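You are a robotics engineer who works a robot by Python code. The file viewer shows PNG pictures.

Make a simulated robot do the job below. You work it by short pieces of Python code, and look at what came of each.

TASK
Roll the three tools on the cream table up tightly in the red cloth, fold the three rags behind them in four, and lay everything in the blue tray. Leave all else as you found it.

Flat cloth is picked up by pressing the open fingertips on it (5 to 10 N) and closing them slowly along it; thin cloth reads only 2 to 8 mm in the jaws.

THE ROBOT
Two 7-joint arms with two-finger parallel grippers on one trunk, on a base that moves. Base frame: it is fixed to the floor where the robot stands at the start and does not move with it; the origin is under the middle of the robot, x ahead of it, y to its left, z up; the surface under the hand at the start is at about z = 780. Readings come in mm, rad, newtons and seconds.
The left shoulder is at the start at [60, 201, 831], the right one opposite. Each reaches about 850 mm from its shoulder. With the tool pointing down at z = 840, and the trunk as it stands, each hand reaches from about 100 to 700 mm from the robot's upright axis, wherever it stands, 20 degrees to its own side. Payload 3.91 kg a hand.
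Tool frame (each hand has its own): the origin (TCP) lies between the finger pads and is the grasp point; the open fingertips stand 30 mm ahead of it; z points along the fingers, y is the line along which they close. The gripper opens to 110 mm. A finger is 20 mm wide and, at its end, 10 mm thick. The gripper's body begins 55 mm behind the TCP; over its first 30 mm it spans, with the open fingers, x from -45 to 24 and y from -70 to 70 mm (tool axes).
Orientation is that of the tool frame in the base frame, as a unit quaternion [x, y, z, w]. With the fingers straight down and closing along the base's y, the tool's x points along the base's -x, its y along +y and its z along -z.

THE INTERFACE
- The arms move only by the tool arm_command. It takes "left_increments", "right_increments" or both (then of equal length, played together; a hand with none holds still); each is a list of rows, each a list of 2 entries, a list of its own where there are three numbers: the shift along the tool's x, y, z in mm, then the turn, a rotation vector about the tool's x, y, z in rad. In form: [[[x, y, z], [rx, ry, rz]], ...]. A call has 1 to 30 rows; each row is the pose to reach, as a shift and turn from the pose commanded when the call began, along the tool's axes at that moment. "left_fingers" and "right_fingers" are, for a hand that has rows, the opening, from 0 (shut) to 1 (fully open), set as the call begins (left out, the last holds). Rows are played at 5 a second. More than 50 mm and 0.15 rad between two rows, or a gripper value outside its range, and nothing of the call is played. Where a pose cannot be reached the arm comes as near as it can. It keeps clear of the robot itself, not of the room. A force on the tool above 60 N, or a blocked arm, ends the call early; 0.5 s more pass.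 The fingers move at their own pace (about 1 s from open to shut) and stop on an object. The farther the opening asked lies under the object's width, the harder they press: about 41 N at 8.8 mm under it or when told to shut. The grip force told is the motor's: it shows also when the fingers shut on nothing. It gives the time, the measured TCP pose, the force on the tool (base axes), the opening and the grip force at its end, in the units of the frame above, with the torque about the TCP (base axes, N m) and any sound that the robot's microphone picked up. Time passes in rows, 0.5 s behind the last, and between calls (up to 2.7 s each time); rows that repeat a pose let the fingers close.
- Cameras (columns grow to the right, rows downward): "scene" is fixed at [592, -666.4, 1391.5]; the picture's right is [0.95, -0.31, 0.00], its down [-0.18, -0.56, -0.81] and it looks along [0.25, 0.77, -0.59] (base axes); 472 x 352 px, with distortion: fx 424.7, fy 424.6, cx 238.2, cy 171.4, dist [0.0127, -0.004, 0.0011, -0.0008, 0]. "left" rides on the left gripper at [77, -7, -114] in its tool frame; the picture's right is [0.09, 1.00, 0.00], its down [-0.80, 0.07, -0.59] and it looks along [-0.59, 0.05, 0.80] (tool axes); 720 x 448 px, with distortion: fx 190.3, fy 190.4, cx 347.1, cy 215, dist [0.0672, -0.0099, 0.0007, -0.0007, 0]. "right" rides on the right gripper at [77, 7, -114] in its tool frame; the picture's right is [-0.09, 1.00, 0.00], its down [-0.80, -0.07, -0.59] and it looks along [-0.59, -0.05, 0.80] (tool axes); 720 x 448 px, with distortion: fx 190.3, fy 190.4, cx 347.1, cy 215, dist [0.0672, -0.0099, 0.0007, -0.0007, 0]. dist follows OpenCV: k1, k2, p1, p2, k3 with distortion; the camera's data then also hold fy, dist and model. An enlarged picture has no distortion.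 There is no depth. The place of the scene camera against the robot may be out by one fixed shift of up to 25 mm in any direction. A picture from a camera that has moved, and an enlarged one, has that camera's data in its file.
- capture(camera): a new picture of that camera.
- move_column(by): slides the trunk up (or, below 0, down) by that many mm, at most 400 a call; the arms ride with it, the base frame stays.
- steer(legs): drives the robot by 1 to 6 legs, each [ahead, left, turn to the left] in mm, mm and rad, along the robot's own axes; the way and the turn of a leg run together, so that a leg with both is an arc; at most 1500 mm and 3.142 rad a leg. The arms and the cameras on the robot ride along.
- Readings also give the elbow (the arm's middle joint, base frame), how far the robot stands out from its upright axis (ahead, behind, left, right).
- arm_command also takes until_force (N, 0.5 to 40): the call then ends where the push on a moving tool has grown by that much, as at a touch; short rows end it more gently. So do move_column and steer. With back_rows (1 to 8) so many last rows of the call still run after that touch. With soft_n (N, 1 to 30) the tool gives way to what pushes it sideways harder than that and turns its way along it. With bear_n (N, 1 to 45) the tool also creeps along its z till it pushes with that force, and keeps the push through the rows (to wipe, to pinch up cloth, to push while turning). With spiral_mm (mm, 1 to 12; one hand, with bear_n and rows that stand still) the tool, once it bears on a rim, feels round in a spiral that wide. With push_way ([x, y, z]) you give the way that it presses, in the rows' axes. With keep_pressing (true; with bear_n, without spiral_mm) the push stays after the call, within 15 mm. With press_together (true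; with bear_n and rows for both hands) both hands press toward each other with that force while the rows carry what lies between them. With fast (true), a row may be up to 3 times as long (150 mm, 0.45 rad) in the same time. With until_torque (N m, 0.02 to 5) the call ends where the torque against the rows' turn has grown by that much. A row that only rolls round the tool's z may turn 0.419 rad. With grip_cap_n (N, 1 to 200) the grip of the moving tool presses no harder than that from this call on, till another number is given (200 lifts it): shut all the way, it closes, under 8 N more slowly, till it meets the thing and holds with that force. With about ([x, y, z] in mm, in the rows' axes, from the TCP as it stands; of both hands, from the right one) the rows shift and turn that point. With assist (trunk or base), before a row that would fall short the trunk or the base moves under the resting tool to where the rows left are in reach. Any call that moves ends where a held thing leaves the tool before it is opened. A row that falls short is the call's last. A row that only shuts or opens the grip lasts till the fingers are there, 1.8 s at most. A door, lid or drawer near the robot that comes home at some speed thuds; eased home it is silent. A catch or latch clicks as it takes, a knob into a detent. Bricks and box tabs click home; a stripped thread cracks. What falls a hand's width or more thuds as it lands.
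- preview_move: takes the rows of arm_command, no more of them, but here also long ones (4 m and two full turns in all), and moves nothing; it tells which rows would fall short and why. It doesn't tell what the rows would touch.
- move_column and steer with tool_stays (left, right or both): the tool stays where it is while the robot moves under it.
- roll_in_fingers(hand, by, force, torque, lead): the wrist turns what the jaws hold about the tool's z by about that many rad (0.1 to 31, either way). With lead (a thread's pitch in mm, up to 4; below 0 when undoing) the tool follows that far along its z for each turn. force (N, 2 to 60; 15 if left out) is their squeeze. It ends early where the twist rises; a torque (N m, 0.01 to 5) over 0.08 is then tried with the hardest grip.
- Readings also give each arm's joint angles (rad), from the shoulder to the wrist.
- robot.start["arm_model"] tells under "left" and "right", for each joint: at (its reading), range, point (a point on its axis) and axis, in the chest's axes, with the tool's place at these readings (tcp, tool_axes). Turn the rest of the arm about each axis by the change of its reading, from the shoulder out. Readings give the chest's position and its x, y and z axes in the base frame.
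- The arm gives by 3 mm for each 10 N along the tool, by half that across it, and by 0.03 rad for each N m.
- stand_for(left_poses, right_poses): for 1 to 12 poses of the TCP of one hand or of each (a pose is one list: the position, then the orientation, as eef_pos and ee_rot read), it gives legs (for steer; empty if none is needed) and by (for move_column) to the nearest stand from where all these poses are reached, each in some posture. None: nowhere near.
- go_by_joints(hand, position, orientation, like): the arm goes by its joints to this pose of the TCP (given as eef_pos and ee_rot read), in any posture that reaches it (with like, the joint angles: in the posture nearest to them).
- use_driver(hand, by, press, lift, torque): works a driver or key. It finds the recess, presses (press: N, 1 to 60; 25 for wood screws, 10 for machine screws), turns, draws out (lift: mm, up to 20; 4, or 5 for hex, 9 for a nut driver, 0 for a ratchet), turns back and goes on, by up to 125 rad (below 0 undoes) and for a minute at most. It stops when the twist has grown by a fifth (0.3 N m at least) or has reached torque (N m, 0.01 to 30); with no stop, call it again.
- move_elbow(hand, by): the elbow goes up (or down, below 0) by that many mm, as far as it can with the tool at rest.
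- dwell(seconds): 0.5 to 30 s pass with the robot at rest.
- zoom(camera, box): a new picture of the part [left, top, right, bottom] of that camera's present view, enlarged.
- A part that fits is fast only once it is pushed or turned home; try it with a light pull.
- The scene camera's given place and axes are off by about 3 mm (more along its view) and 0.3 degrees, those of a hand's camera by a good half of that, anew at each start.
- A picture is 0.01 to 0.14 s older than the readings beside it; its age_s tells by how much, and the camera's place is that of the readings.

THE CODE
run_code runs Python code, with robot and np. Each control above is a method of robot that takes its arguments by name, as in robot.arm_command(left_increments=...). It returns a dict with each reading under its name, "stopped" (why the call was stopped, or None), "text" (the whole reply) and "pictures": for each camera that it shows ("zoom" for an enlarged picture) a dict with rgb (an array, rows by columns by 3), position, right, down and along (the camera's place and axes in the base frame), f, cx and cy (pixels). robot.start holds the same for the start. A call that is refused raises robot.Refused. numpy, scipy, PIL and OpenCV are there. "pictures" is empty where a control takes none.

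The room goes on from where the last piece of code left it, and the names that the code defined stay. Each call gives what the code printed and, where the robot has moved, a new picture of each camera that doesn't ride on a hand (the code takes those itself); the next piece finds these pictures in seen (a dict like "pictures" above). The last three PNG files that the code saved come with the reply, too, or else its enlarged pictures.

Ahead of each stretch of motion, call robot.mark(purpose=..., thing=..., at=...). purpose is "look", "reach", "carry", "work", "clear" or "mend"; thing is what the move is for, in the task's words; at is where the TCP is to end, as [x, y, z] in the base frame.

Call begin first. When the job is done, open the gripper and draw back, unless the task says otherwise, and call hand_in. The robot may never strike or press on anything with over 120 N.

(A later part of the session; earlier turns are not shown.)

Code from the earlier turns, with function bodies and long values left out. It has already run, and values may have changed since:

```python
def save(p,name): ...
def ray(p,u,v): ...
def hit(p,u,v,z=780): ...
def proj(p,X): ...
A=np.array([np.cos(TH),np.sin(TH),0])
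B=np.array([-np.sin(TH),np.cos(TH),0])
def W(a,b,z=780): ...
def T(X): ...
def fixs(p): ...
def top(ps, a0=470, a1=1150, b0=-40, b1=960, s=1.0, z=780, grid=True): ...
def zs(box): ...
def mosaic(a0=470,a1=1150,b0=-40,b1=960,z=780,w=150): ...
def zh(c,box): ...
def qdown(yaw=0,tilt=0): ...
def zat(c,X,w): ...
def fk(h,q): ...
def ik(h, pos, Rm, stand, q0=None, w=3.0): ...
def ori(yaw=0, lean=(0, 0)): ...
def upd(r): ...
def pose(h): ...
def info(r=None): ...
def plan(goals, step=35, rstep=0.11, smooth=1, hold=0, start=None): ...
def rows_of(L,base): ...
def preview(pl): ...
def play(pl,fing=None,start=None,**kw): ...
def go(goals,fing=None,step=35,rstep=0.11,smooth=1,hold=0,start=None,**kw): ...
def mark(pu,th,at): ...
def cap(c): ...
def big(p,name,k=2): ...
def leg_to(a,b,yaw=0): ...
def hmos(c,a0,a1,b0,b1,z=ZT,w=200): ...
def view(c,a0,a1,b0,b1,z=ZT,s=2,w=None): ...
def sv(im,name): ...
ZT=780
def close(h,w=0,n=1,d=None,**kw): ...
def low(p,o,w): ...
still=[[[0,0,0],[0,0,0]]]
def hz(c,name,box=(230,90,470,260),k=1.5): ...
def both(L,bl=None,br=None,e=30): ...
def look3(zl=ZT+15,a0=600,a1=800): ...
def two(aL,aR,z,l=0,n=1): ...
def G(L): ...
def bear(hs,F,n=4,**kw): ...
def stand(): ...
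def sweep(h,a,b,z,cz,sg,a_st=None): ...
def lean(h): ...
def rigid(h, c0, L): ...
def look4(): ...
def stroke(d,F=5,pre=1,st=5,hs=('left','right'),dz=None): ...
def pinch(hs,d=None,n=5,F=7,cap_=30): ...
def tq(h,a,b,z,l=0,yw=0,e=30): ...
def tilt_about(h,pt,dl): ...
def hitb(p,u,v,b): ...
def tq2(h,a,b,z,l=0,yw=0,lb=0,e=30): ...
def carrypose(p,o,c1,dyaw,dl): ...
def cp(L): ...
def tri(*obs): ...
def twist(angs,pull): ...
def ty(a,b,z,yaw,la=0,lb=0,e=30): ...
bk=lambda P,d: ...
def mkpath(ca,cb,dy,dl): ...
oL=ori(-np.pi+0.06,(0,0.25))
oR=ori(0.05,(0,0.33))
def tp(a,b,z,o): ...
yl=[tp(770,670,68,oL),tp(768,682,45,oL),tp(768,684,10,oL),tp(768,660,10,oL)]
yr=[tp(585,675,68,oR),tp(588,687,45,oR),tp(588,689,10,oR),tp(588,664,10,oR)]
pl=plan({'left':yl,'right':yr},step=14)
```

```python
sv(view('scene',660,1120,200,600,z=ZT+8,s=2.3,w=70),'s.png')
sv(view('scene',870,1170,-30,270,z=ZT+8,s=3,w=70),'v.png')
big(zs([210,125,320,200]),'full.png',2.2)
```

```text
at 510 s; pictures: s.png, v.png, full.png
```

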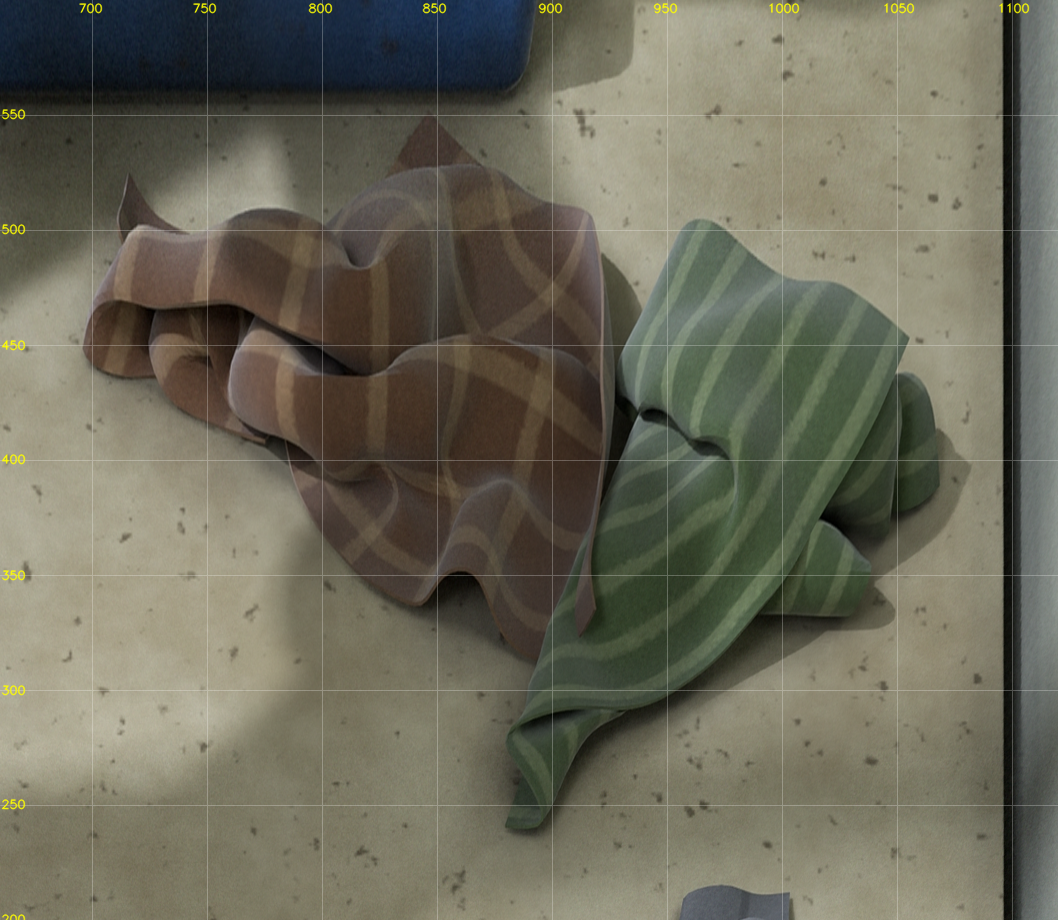

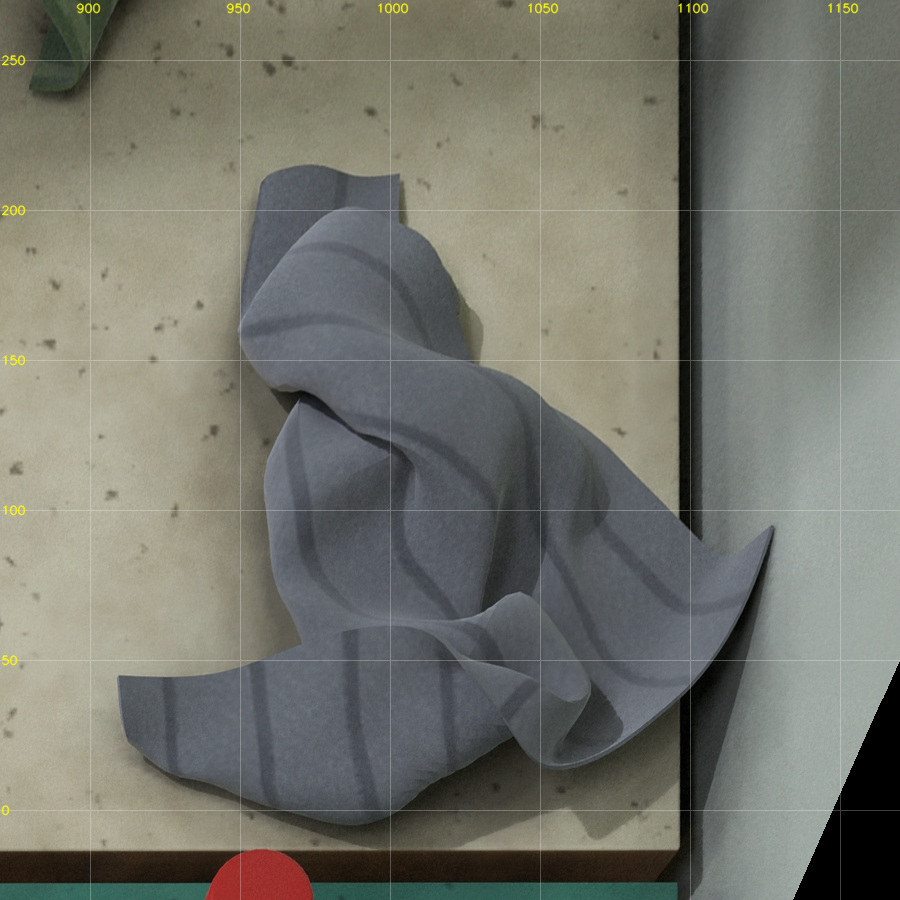

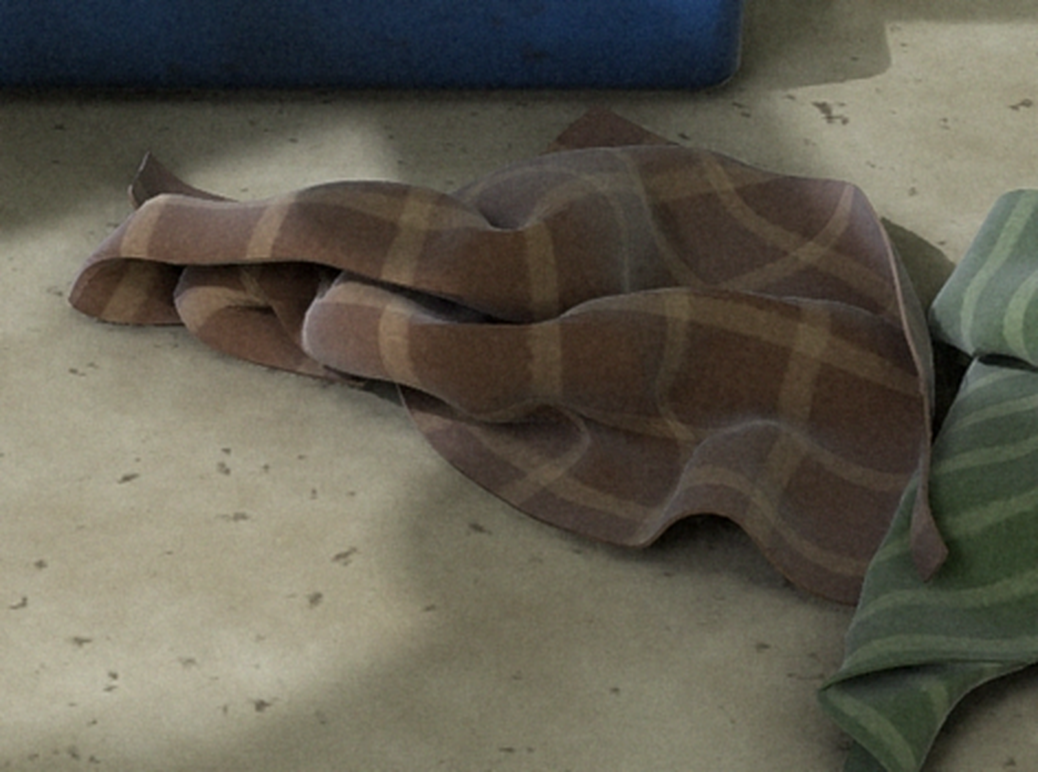

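```python
oL2=ori(-np.pi+0.35,(0,0.1)); oR2=ori(0.05,(0,0.15))
yl=[tp(768,648,14,oL),tp(768,648,75,oL),tp(800,560,140,ori(-np.pi+0.2,(0,0.18))),tp(835,490,150,oL2)]
yr=[tp(588,657,14,oR),tp(588,652,75,oR),tp(610,550,130,ori(0.05,(0,0.25))),tp(650,450,130,oR2)]
pl=plan({'left':yl,'right':yr},step=32); r=preview(pl); print(len(pl['left']))
if 'every row' in r['text']:
    mark('reach','brown rag',yl[-1][0])
    play(pl,fing={'left':12,'right':12}); info()
    sv(np.vstack([zh('left',(150,20,550,269))['rgb'],zh('right',(150,20,550,269))['rgb']]),'v.png')
    sv(np.vstack([cap('left')['rgb'],cap('right')['rgb']]),'full.png')
    big(zs([135,55,305,175]),'s.png',2.2)
```

```text
preview: every row is in reach
13
["left joints allow a turn about the tool's z of: [0.524, -5.934]", "right joints allow a turn about the tool's z of: [2.618, -4.538]", 'stops so far: 1']
t=512.6 stop=None
 left: [835.8 486.8 960.8] z[ 0.   0.1 -1. ] x[0.94 0.35 0.03] F[-0.2  0.4  0. ] w=12.0 g=0.1 q=[ 0.09  0.82  0.34  1.17 -0.71  1.32 -2.52]
 right: [650.3 445.6 940.1] z[-0.    0.15 -0.99] x[-1.   -0.05 -0.  ] F[ 0.2 -0.  -0.4] w=12.0 g=0.1 q=[-0.82  0.99  0.05  1.34 -0.23  0.96  1.06]
at 513 s; pictures: scene, v.png, full.png, s.png
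```

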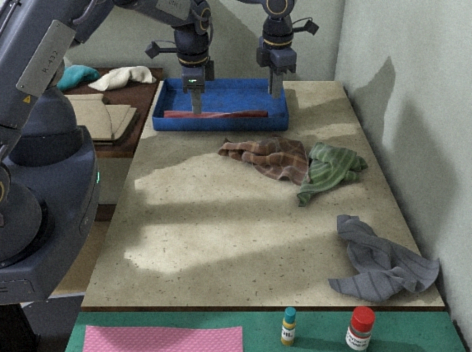

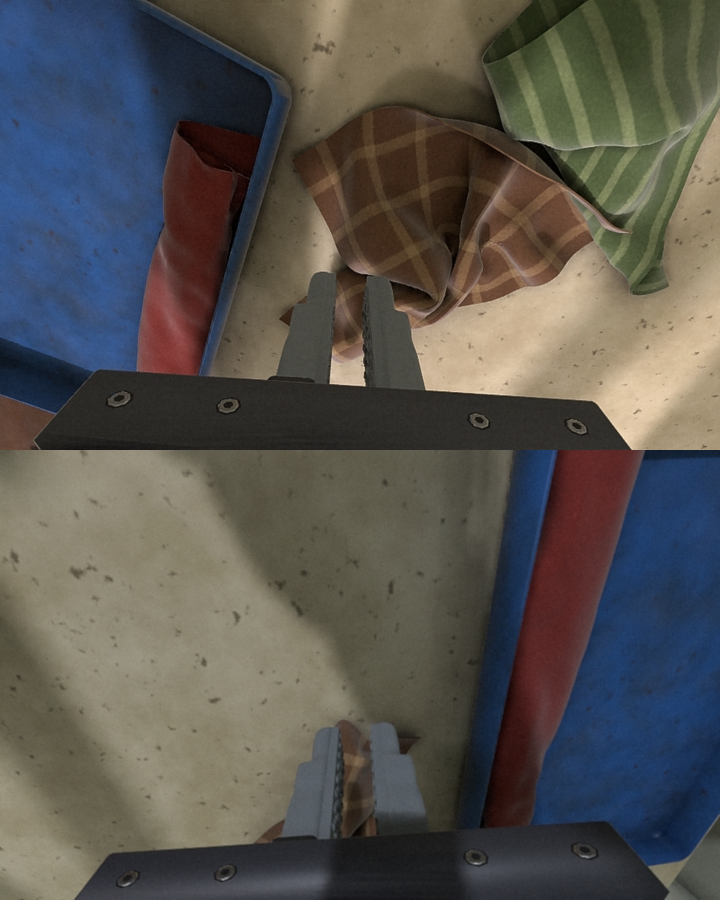

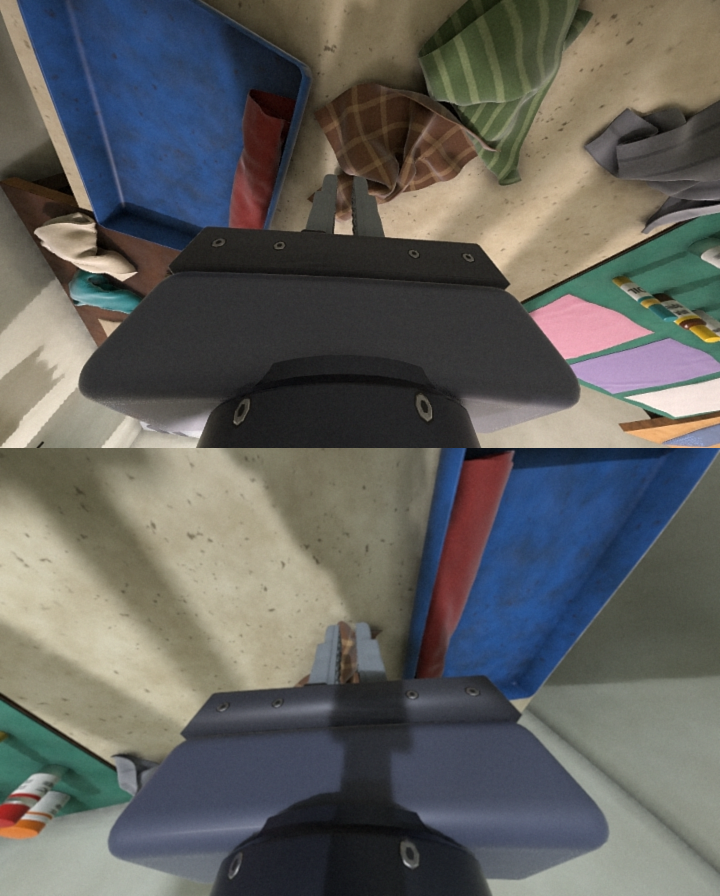

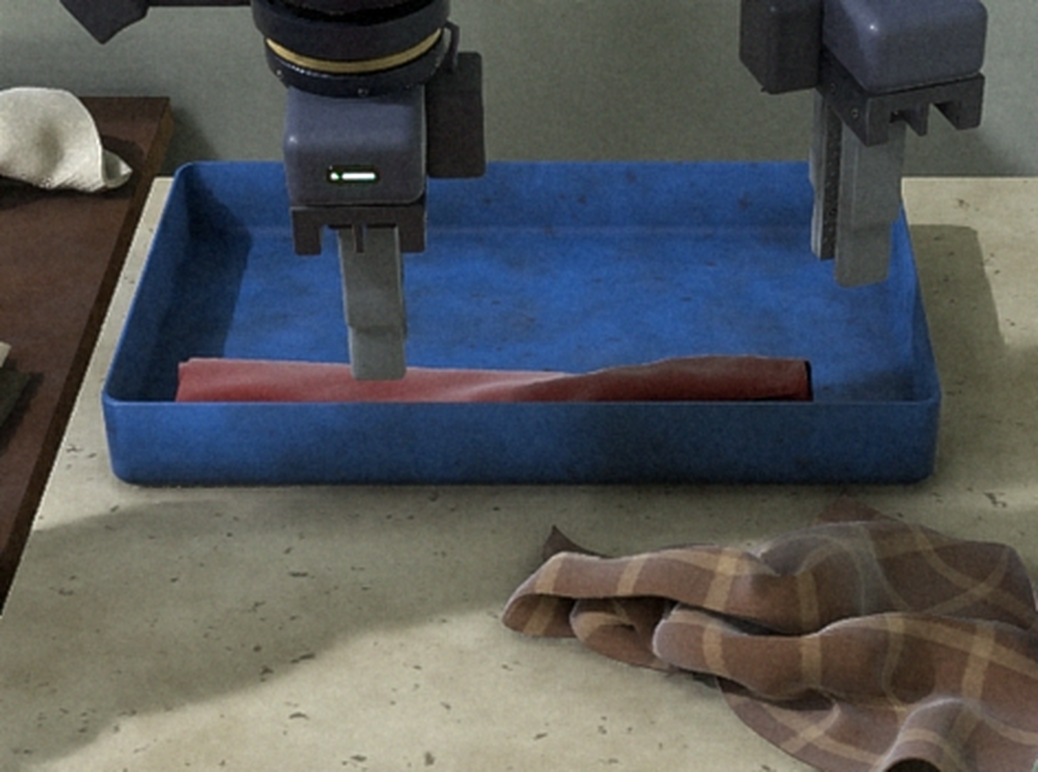

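```python
sv(view('left',680,1080,220,580,z=ZT+8,s=2.8,w=130),'v.png')
big(zh('left',(300,70,510,201)),'s.png',1.6)
```

```text
at 513 s; pictures: v.png, s.png
```

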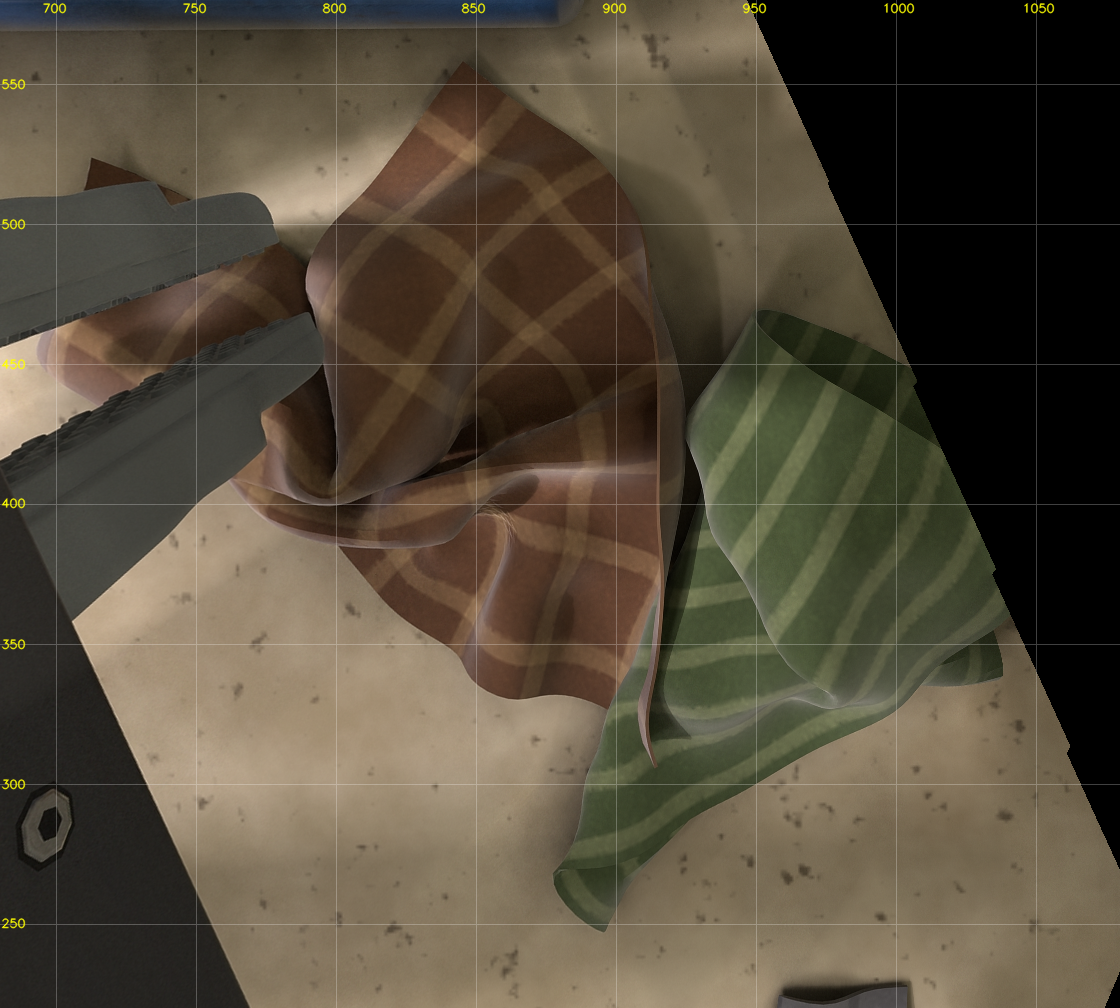

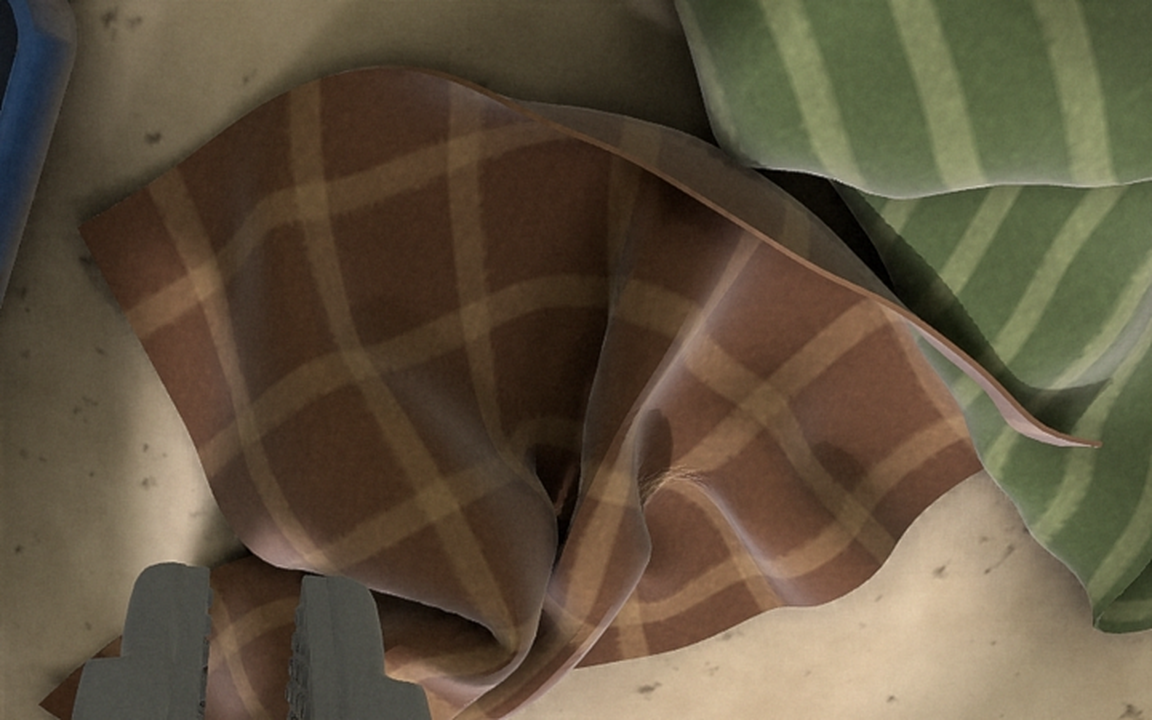

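```python
yl=[ty(848,520,130,-1.7,0,0.1),ty(846,530,85,-0.66,0,0.1)]
yr=[ty(665,470,110,0.05,0,0.2),ty(690,495,90,0.05,0,0.22)]
pl=plan({'left':yl,'right':yr},step=30,rstep=0.14); r=preview(pl); print(len(pl['left']))
if 'every row' in r['text']:
    mark('reach','brown rag',yl[-1][0])
    play(pl,fing={'left':27,'right':27}); info()
    sv(np.vstack([zh('left',(200,60,500,247))['rgb'],zh('right',(230,100,470,250))['rgb']]),'v.png')
    sv(np.hstack([view('right',670,800,410,570,z=ZT+3,s=4),view('left',740,920,410,570,z=ZT+3,s=4)]),'full.png')
```

```text
preview: every row is in reach
18
["left joints allow a turn about the tool's z of: [2.618, -2.793]", "right joints allow a turn about the tool's z of: [2.443, -4.363]", 'stops so far: 1']
t=516.5 stop=None
 left: [845.3 527.3 894.3] z[ 0.    0.1  -0.99] x[-0.79  0.61  0.06] F[-0.2  0.2 -0.1] w=27.1 g=0.0 q=[-0.01  0.9  -0.05  1.15 -0.46  1.11 -0.6 ]
 right: [690.1 489.3 899.4] z[-0.    0.21 -0.98] x[-1.   -0.05 -0.01] F[ 0.5  0.1 -0.2] w=27.1 g=0.0 q=[-0.76  1.18  0.06  1.12 -0.22  0.94  0.99]
at 517 s; pictures: scene, v.png, full.png
```

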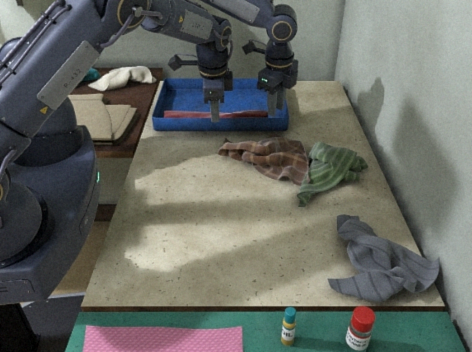

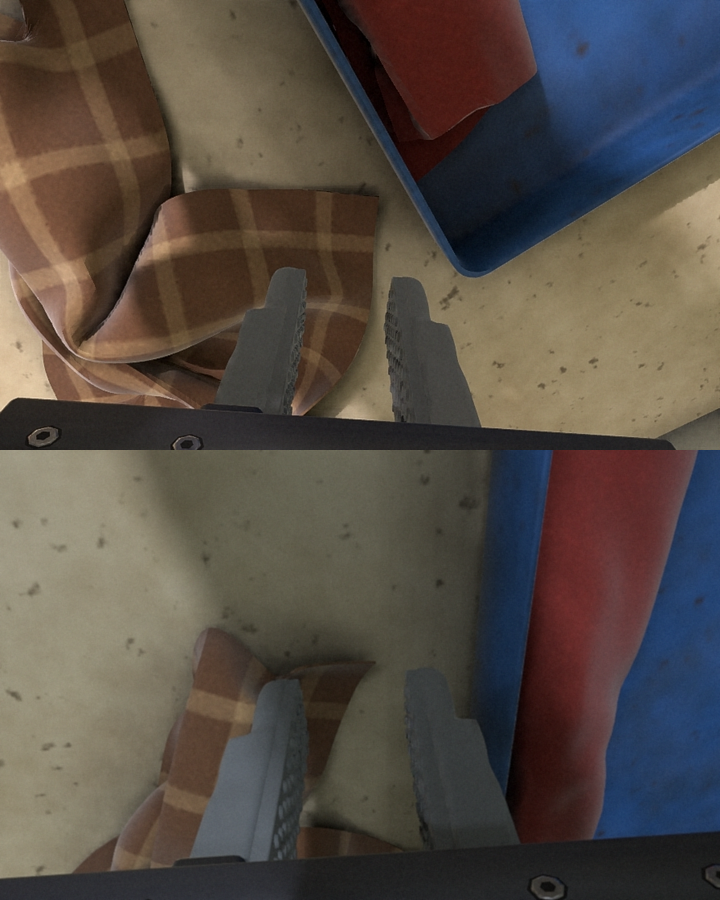

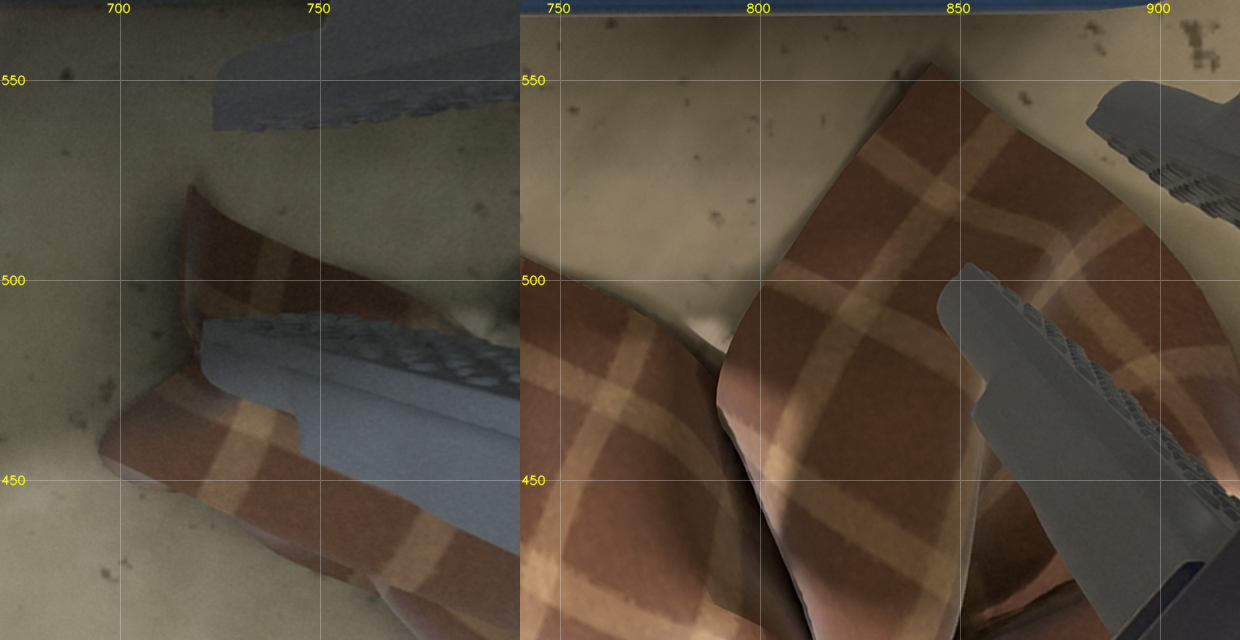

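```python
yl=[ty(885,528,95,-1.5,0,0.05),ty(905,528,95,-2.23,0,0),ty(905,528,95,-2.23,0,0)]
yr=[ty(712,494,65,-0.3,0,0.1),ty(731,494,35,-0.49),ty(731,494,4,-0.49)]
pl=plan({'left':yl,'right':yr},step=16,rstep=0.14); r=preview(pl); print(len(pl['left']))
if 'every row' in r['text']:
    mark('reach','brown rag',yr[-1][0])
    play(pl,fing={'left':25,'right':25}); info()
    sv(np.vstack([zh('left',(200,60,500,247))['rgb'],zh('right',(250,100,450,224))['rgb']]),'v.png')
```

```text
preview: every row is in reach
16
["left joints allow a turn about the tool's z of: [0.873, -5.585]", "right joints allow a turn about the tool's z of: [1.745, -4.712]", 'stops so far: 1']
t=520.1 stop=None
 left: [904.9 528.1 905.1] z[ 0. -0. -1.] x[ 0.61  0.79 -0.  ] F[-0.2 -0.1 -0.1] w=25.0 g=0.0 q=[ 0.12  1.1   0.26  0.71 -0.6   1.38 -2.22]
 right: [731.4 494.2 814.1] z[ 0. -0. -1.] x[-0.88  0.47 -0.  ] F[-0.2 -1.4 -1.1] w=25.0 g=0.1 q=[-0.8   1.52 -0.12  0.7  -0.14  1.17  1.46]
at 520 s; pictures: scene, v.png
```

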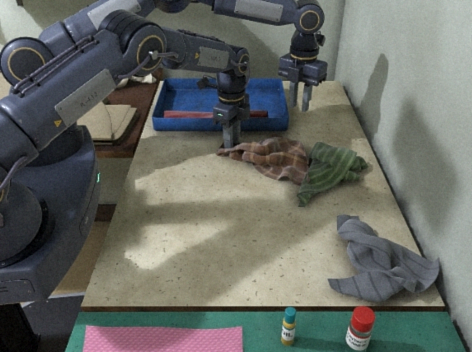

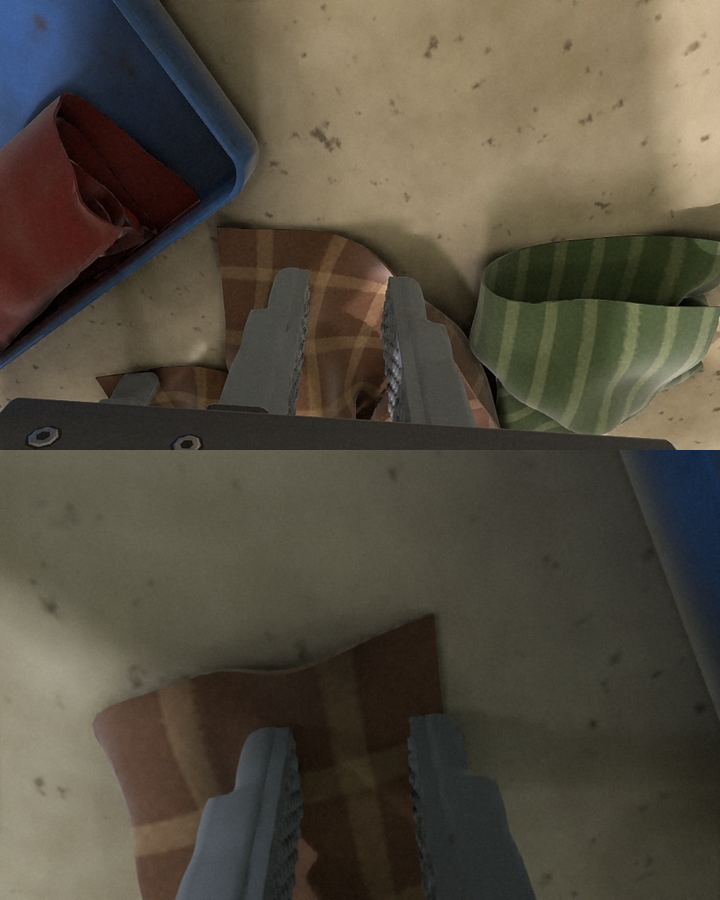

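```python
def dirv(a,b): return a*A+b*B
bear(['right'],6.5,n=4); pinch(['right'],d={'right':-9*dirv(0.47,0.88)}); info()
yr=[ty(722,484,35,-0.45),ty(680,455,70,-0.1),ty(672,440,80,0.0),ty(672,440,80,0.0)]
yl=[ty(905,528,95,-2.23),ty(880,530,80,-2.23),ty(848,531.5,35,-2.23),ty(848,531.5,4,-2.23)]
pl=plan({'left':yl,'right':yr},step=20,rstep=0.14); r=preview(pl); print(len(pl['left']))
if 'every row' in r['text']:
    n=len(pl['left']); 
    mark('reach','brown rag',yl[-1][0])
    play({h:pl[h][:-4] for h in pl}); info()
    sv(np.vstack([zh('left',(230,90,470,240))['rgb'],zh('right',(200,60,500,247))['rgb']]),'v.png')
    sv(view('left',780,900,490,580,z=ZT+2,s=5),'s.png')
```

```text
t=522.4 stop=None
 left: [905.5 527.8 905.6] z[ 0. -0. -1.] x[ 0.61  0.79 -0.  ] F[0.2 0.1 0.3] w=25.0 g=0.2 q=[ 0.12  1.11  0.26  0.7  -0.6   1.38 -2.22]
 right: [727.4 486.7 811.9] z[ 0.01  0.01 -1.  ] x[-0.88  0.47 -0.  ] F[ 0.8 -1.4  7.7] w=0.0 g=10.1 q=[-0.8   1.48 -0.12  0.78 -0.15  1.11  1.46]
preview: every row is in reach
13
["left joints allow a turn about the tool's z of: [0.873, -4.363]", "right joints allow a turn about the tool's z of: [2.443, -4.538]", 'stops so far: 1']
t=524.8 stop=None
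 left: [858.  532.3 860. ] z[ 0. -0. -1.] x[ 0.61  0.79 -0.  ] F[0.1 0.1 0.1] w=25.0 g=0.0 q=[ 0.2   1.    0.25  1.06 -0.62  1.15 -2.14]
 right: [673.9 445.  883.1] z[-0.01 -0.   -1.  ] x[-1.    0.03  0.01] F[ 0.6 -0.1 -0.8] w=0.0 g=9.8 q=[-0.83  1.18 -0.04  1.18 -0.23  1.06  1.11]
at 525 s; pictures: scene, v.png, s.png
```

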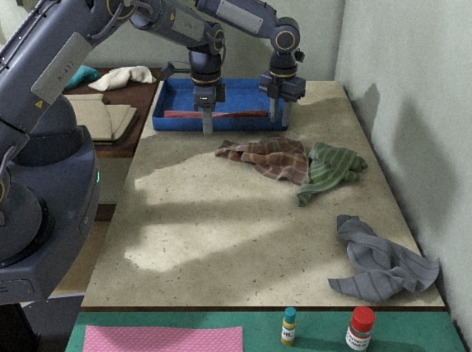

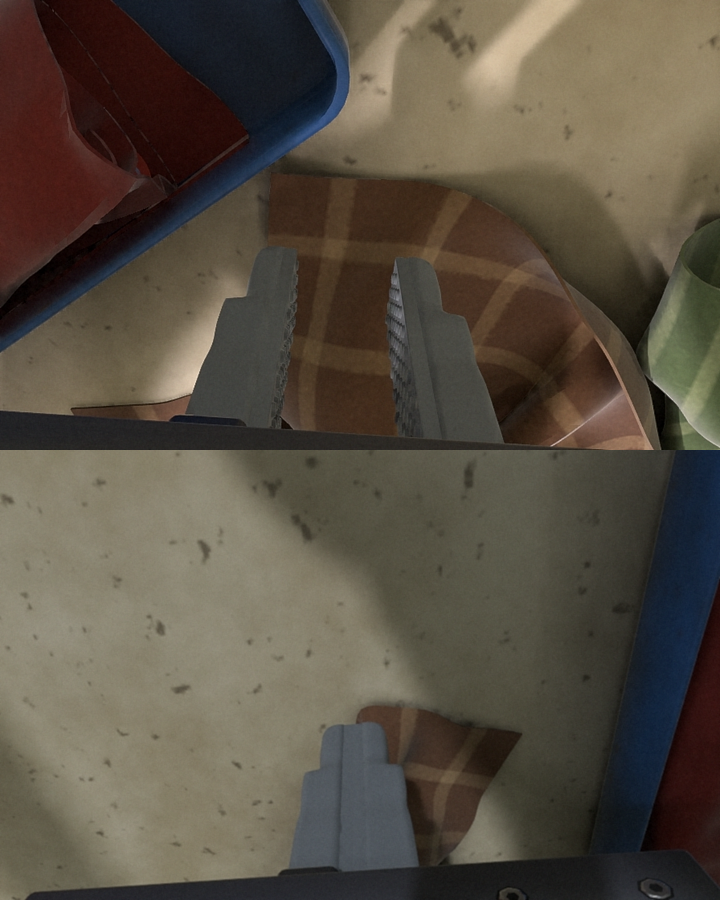

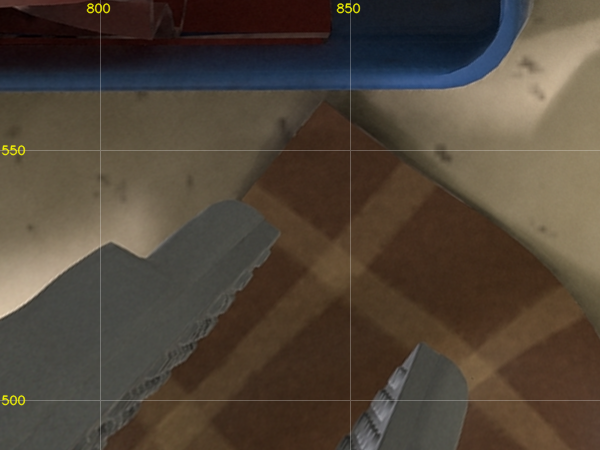

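```python
go({'left':[ty(853.4,531,25,-2.24),ty(853.4,531,3.5,-2.24)]},step=16,fing={'left':29})
bear(['left'],8.5,n=4); info()
a1=zh('left',(250,100,450,224))['rgb']
pinch(['left'],F=8.5,n=6); info()
sv(np.vstack([a1,zh('left',(250,100,450,224))['rgb']]),'v.png')
sv(view('right',670,790,430,550,z=ZT+2,s=5),'s.png')
```

```text
["left joints allow a turn about the tool's z of: [1.047, -2.269]", 'stops so far: 1']
t=527.3 stop=None
 left: [854.  530.3 811.6] z[ 0.    0.01 -1.  ] x[0.63 0.78 0.01] F[-0.7  0.1  9.4] w=29.0 g=0.0 q=[ 0.22  1.07  0.22  1.09 -0.65  1.05 -2.13]
 right: [674.2 444.9 882.4] z[-0.01 -0.01 -1.  ] x[-1.    0.03  0.01] F[ 0.5 -0.4 -0.7] w=0.0 g=9.6 q=[-0.83  1.18 -0.04  1.18 -0.23  1.06  1.11]
t=529.7 stop=None
 left: [854.4 530.6 811.6] z[ 0.  0. -1.] x[0.63 0.78 0.  ] F[0.1 0.3 8.5] w=0.0 g=27.9 q=[ 0.22  1.07  0.23  1.08 -0.64  1.05 -2.14]
 right: [674.  444.8 882.7] z[-0.01 -0.   -1.  ] x[-1.    0.03  0.01] F[ 0.4 -0.2 -0.8] w=0.0 g=9.9 q=[-0.83  1.18 -0.04  1.18 -0.23  1.06  1.11]
at 530 s; pictures: scene, v.png, s.png
```

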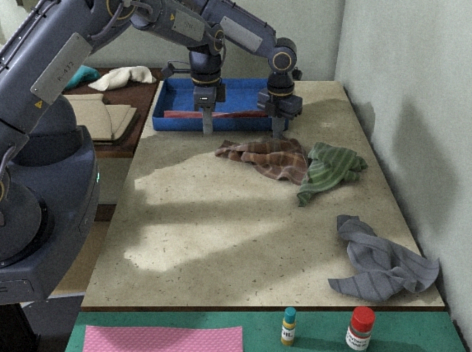

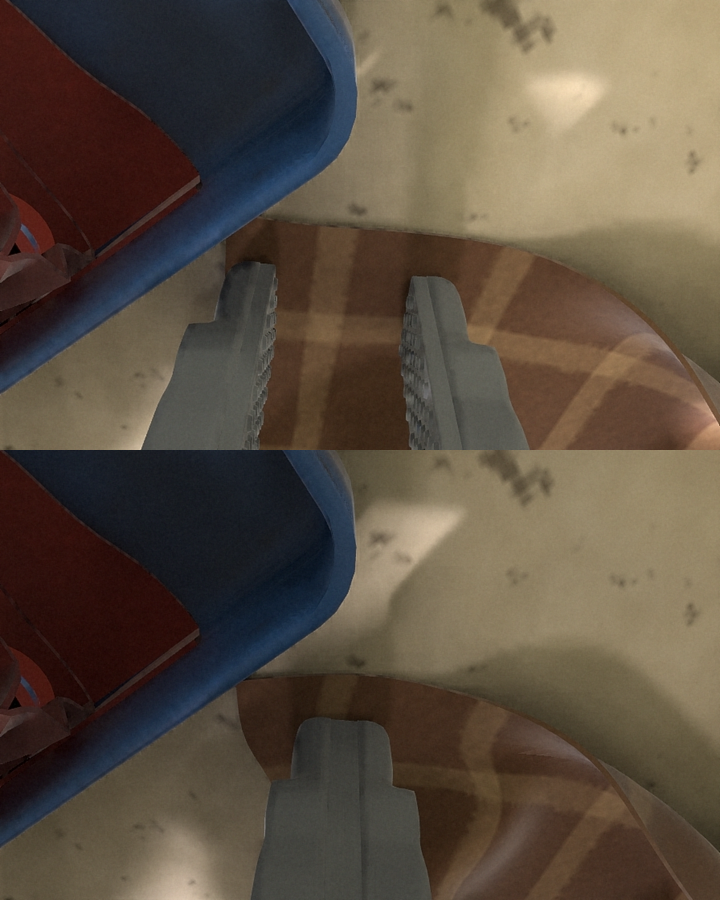

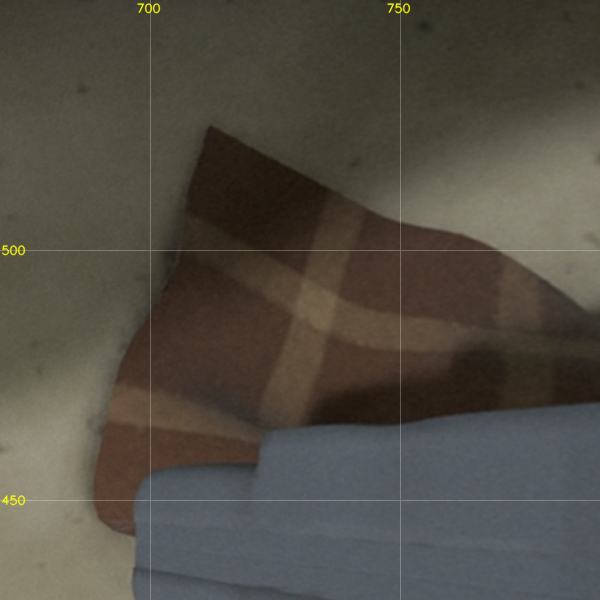

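```python
e=dirv(0.78,-0.63); c=np.array([853.4,531])+8.5*np.array([0.78,-0.63])
mark('mend','brown rag',W(c[0],c[1],ZT+32))
go({'left':[ty(854,530.6,10,-2.24),ty(c[0],c[1],12,-2.24)+(2,),ty(c[0],c[1],3.5,-2.24)]},step=8,fing={'left':46})
bear(['left'],7,n=4); info()
a1=zh('left',(250,100,450,224))['rgb']
r=upd(robot.arm_command(left_increments=still*3,left_fingers=30/110,bear_n=7)); info()
sv(np.vstack([a1,zh('left',(250,100,450,224))['rgb']]),'v.png')
```

```text
["left joints allow a turn about the tool's z of: [1.047, -1.745]", 'stops so far: 1']
t=532.5 stop=None
 left: [859.7 525.4 811.3] z[ 0.01 -0.   -1.  ] x[0.62 0.79 0.  ] F[-0.4 -0.2  6.4] w=46.2 g=0.1 q=[ 0.21  1.08  0.23  1.06 -0.64  1.06 -2.13]
 right: [674.  444.8 882.7] z[-0.01 -0.   -1.  ] x[-1.    0.03  0.01] F[ 0.4 -0.4 -0.8] w=0.0 g=9.7 q=[-0.83  1.18 -0.04  1.18 -0.23  1.06  1.11]
t=535.3 stop=None
 left: [860.7 525.3 811.5] z[ 0.  0. -1.] x[0.62 0.79 0.  ] F[-0.8 -0.1  8. ] w=30.2 g=0.0 q=[ 0.2   1.09  0.23  1.05 -0.64  1.07 -2.13]
 right: [673.9 444.8 882.8] z[-0.01 -0.   -1.  ] x[-1.    0.03  0.01] F[ 0.4 -0.3 -0.6] w=0.0 g=10.1 q=[-0.83  1.18 -0.04  1.18 -0.23  1.06  1.11]
at 535 s; pictures: scene, v.png
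```

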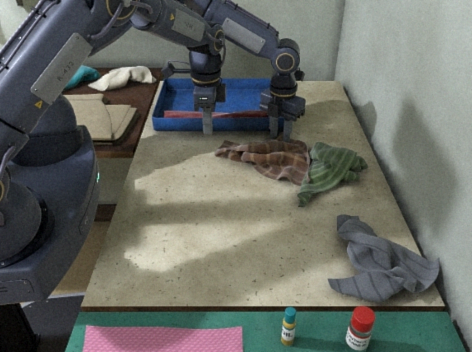

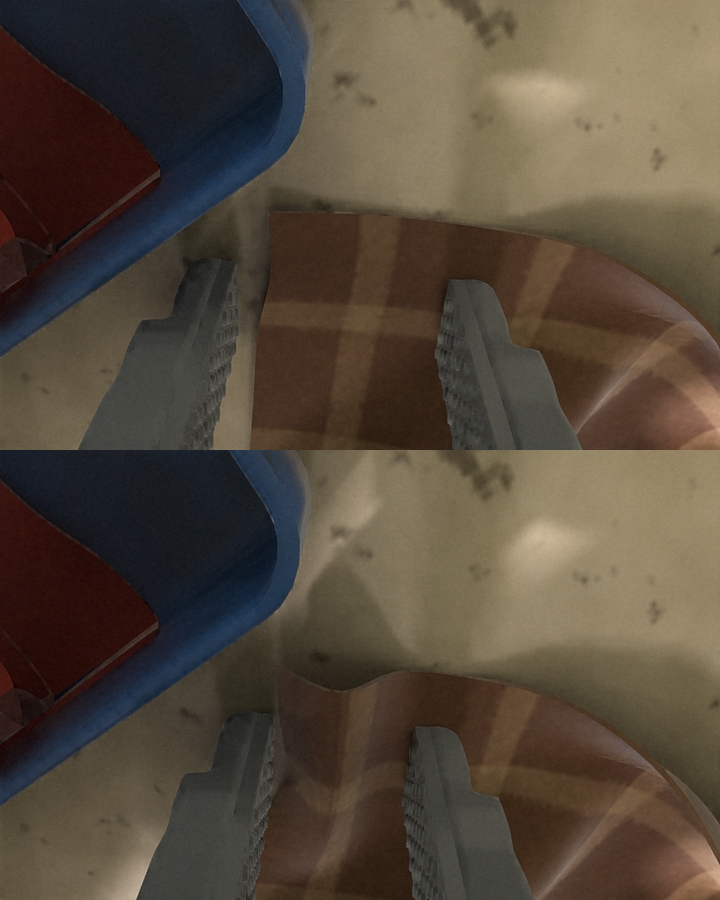

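```python
pinch(['left'],n=4); info()
sv(np.vstack([zh('left',(250,100,450,224))['rgb'],zh('right',(250,100,450,224))['rgb']]),'v.png')
```

```text
t=538.9 stop=None
 left: [860.5 525.3 811.5] z[-0.  0. -1.] x[0.62 0.79 0.  ] F[-0.2 -0.2  7.6] w=2.5 g=23.8 q=[ 0.2   1.09  0.22  1.05 -0.64  1.07 -2.13]
 right: [674.  444.8 882.8] z[-0.01 -0.   -1.  ] x[-1.    0.03  0.01] F[ 0.4 -0.1 -0.6] w=0.0 g=9.3 q=[-0.83  1.18 -0.04  1.18 -0.23  1.06  1.11]
at 539 s; pictures: scene, v.png
```

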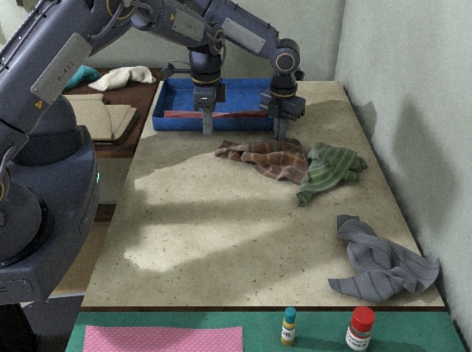

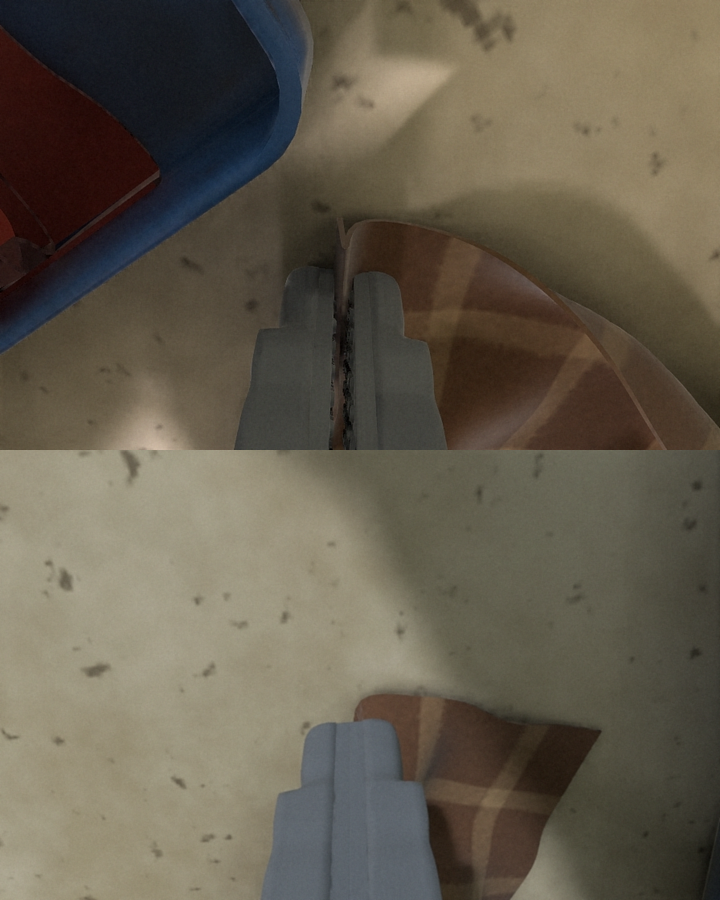

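```python
import inspect
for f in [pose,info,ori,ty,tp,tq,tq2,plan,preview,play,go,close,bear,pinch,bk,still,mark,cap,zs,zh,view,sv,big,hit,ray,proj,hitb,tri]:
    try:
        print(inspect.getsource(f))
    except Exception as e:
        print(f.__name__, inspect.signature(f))
info()
p=cap('scene')
z=zs([130,110,370,310])
```

```text
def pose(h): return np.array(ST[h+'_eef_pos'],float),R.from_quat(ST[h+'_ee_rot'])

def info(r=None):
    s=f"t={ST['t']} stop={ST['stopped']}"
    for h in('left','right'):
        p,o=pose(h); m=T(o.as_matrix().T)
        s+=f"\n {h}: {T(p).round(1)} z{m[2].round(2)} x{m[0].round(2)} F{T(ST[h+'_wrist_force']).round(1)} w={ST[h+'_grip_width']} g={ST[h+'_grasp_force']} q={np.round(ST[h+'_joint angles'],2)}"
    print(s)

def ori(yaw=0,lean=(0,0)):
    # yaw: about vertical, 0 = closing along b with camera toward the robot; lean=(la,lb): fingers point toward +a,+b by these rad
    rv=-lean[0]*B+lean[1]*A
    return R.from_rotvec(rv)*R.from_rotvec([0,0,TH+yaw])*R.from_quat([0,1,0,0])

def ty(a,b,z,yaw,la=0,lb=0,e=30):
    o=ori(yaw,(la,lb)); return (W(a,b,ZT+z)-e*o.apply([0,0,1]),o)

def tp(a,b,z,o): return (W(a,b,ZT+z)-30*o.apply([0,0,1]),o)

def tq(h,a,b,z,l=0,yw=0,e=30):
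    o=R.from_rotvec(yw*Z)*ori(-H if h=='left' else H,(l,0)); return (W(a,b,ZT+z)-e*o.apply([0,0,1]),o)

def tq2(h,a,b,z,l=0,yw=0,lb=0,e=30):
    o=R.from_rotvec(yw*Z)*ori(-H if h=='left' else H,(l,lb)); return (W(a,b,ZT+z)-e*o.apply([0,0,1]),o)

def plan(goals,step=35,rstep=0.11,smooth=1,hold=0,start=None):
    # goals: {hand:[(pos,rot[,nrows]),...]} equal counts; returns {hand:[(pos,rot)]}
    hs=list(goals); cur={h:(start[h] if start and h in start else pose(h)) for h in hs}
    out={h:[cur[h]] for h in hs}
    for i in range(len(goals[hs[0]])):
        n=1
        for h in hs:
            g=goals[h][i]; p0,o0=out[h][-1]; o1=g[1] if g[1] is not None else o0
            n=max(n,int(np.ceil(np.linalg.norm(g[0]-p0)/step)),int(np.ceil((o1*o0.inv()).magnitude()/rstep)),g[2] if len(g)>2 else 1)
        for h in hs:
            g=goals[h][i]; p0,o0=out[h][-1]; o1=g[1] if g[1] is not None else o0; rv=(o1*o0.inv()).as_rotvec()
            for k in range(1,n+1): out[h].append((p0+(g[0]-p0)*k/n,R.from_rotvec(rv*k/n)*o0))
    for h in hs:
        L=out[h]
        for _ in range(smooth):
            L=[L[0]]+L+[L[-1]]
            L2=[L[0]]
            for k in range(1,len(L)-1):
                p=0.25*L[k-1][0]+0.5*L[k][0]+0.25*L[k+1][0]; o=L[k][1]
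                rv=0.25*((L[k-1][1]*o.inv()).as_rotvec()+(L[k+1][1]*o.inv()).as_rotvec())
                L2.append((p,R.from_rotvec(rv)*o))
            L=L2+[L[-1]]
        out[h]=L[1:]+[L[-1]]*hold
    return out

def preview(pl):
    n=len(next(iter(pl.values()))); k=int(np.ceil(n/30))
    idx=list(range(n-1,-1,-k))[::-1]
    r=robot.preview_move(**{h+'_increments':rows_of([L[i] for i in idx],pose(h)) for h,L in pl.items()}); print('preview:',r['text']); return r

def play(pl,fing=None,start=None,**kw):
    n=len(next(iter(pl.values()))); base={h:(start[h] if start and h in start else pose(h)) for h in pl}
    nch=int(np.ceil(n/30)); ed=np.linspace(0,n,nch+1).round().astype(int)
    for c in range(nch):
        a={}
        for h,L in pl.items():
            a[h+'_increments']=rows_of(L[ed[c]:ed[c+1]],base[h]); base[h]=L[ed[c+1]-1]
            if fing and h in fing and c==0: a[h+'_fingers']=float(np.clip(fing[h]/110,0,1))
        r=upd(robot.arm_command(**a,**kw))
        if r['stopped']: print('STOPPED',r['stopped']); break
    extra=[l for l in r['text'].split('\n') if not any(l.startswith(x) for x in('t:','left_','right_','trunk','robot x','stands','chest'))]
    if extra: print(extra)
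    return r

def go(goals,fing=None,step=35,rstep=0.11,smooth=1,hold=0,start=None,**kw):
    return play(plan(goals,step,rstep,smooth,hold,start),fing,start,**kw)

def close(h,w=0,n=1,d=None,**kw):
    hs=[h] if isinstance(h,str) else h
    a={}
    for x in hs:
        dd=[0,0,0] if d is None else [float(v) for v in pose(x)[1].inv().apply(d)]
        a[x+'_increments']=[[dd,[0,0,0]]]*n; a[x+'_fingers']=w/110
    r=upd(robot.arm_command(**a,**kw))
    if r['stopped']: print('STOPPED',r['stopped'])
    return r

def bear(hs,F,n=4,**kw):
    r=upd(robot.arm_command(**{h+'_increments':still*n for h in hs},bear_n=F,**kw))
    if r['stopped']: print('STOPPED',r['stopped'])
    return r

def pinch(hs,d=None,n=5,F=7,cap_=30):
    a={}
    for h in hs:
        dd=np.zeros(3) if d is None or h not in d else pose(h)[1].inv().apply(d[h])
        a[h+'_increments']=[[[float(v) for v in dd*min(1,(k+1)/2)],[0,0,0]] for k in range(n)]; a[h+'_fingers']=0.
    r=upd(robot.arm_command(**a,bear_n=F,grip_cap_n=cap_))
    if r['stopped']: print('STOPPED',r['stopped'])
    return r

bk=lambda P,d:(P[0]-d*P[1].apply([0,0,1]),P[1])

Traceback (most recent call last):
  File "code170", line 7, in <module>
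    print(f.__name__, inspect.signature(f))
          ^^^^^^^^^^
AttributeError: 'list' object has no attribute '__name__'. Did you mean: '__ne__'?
at 539 s; pictures: none, as the robot has not moved
```

```python
info()
p=cap('scene')
z=zs([130,110,370,310])
```

```text
t=538.9 stop=None
 left: [860.5 525.3 811.5] z[-0.  0. -1.] x[0.62 0.79 0.  ] F[-0.2 -0.2  7.6] w=2.5 g=23.8 q=[ 0.2   1.09  0.22  1.05 -0.64  1.07 -2.13]
 right: [674.  444.8 882.8] z[-0.01 -0.   -1.  ] x[-1.    0.03  0.01] F[ 0.4 -0.1 -0.6] w=0.0 g=9.3 q=[-0.83  1.18 -0.04  1.18 -0.23  1.06  1.11]
at 539 s; pictures: 1554_zoom.png
```

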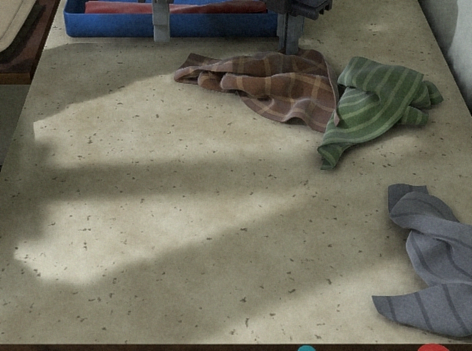

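```python
im=view('scene',640,1120,180,620,s=2,w=60); sv(im,'a.png')
pl_=cap('left'); big(pl_,'b.png',1.6)
pr_=cap('right'); big(pr_,'c.png',1.6)
```

```text
at 539 s; pictures: a.png, b.png, c.png
```

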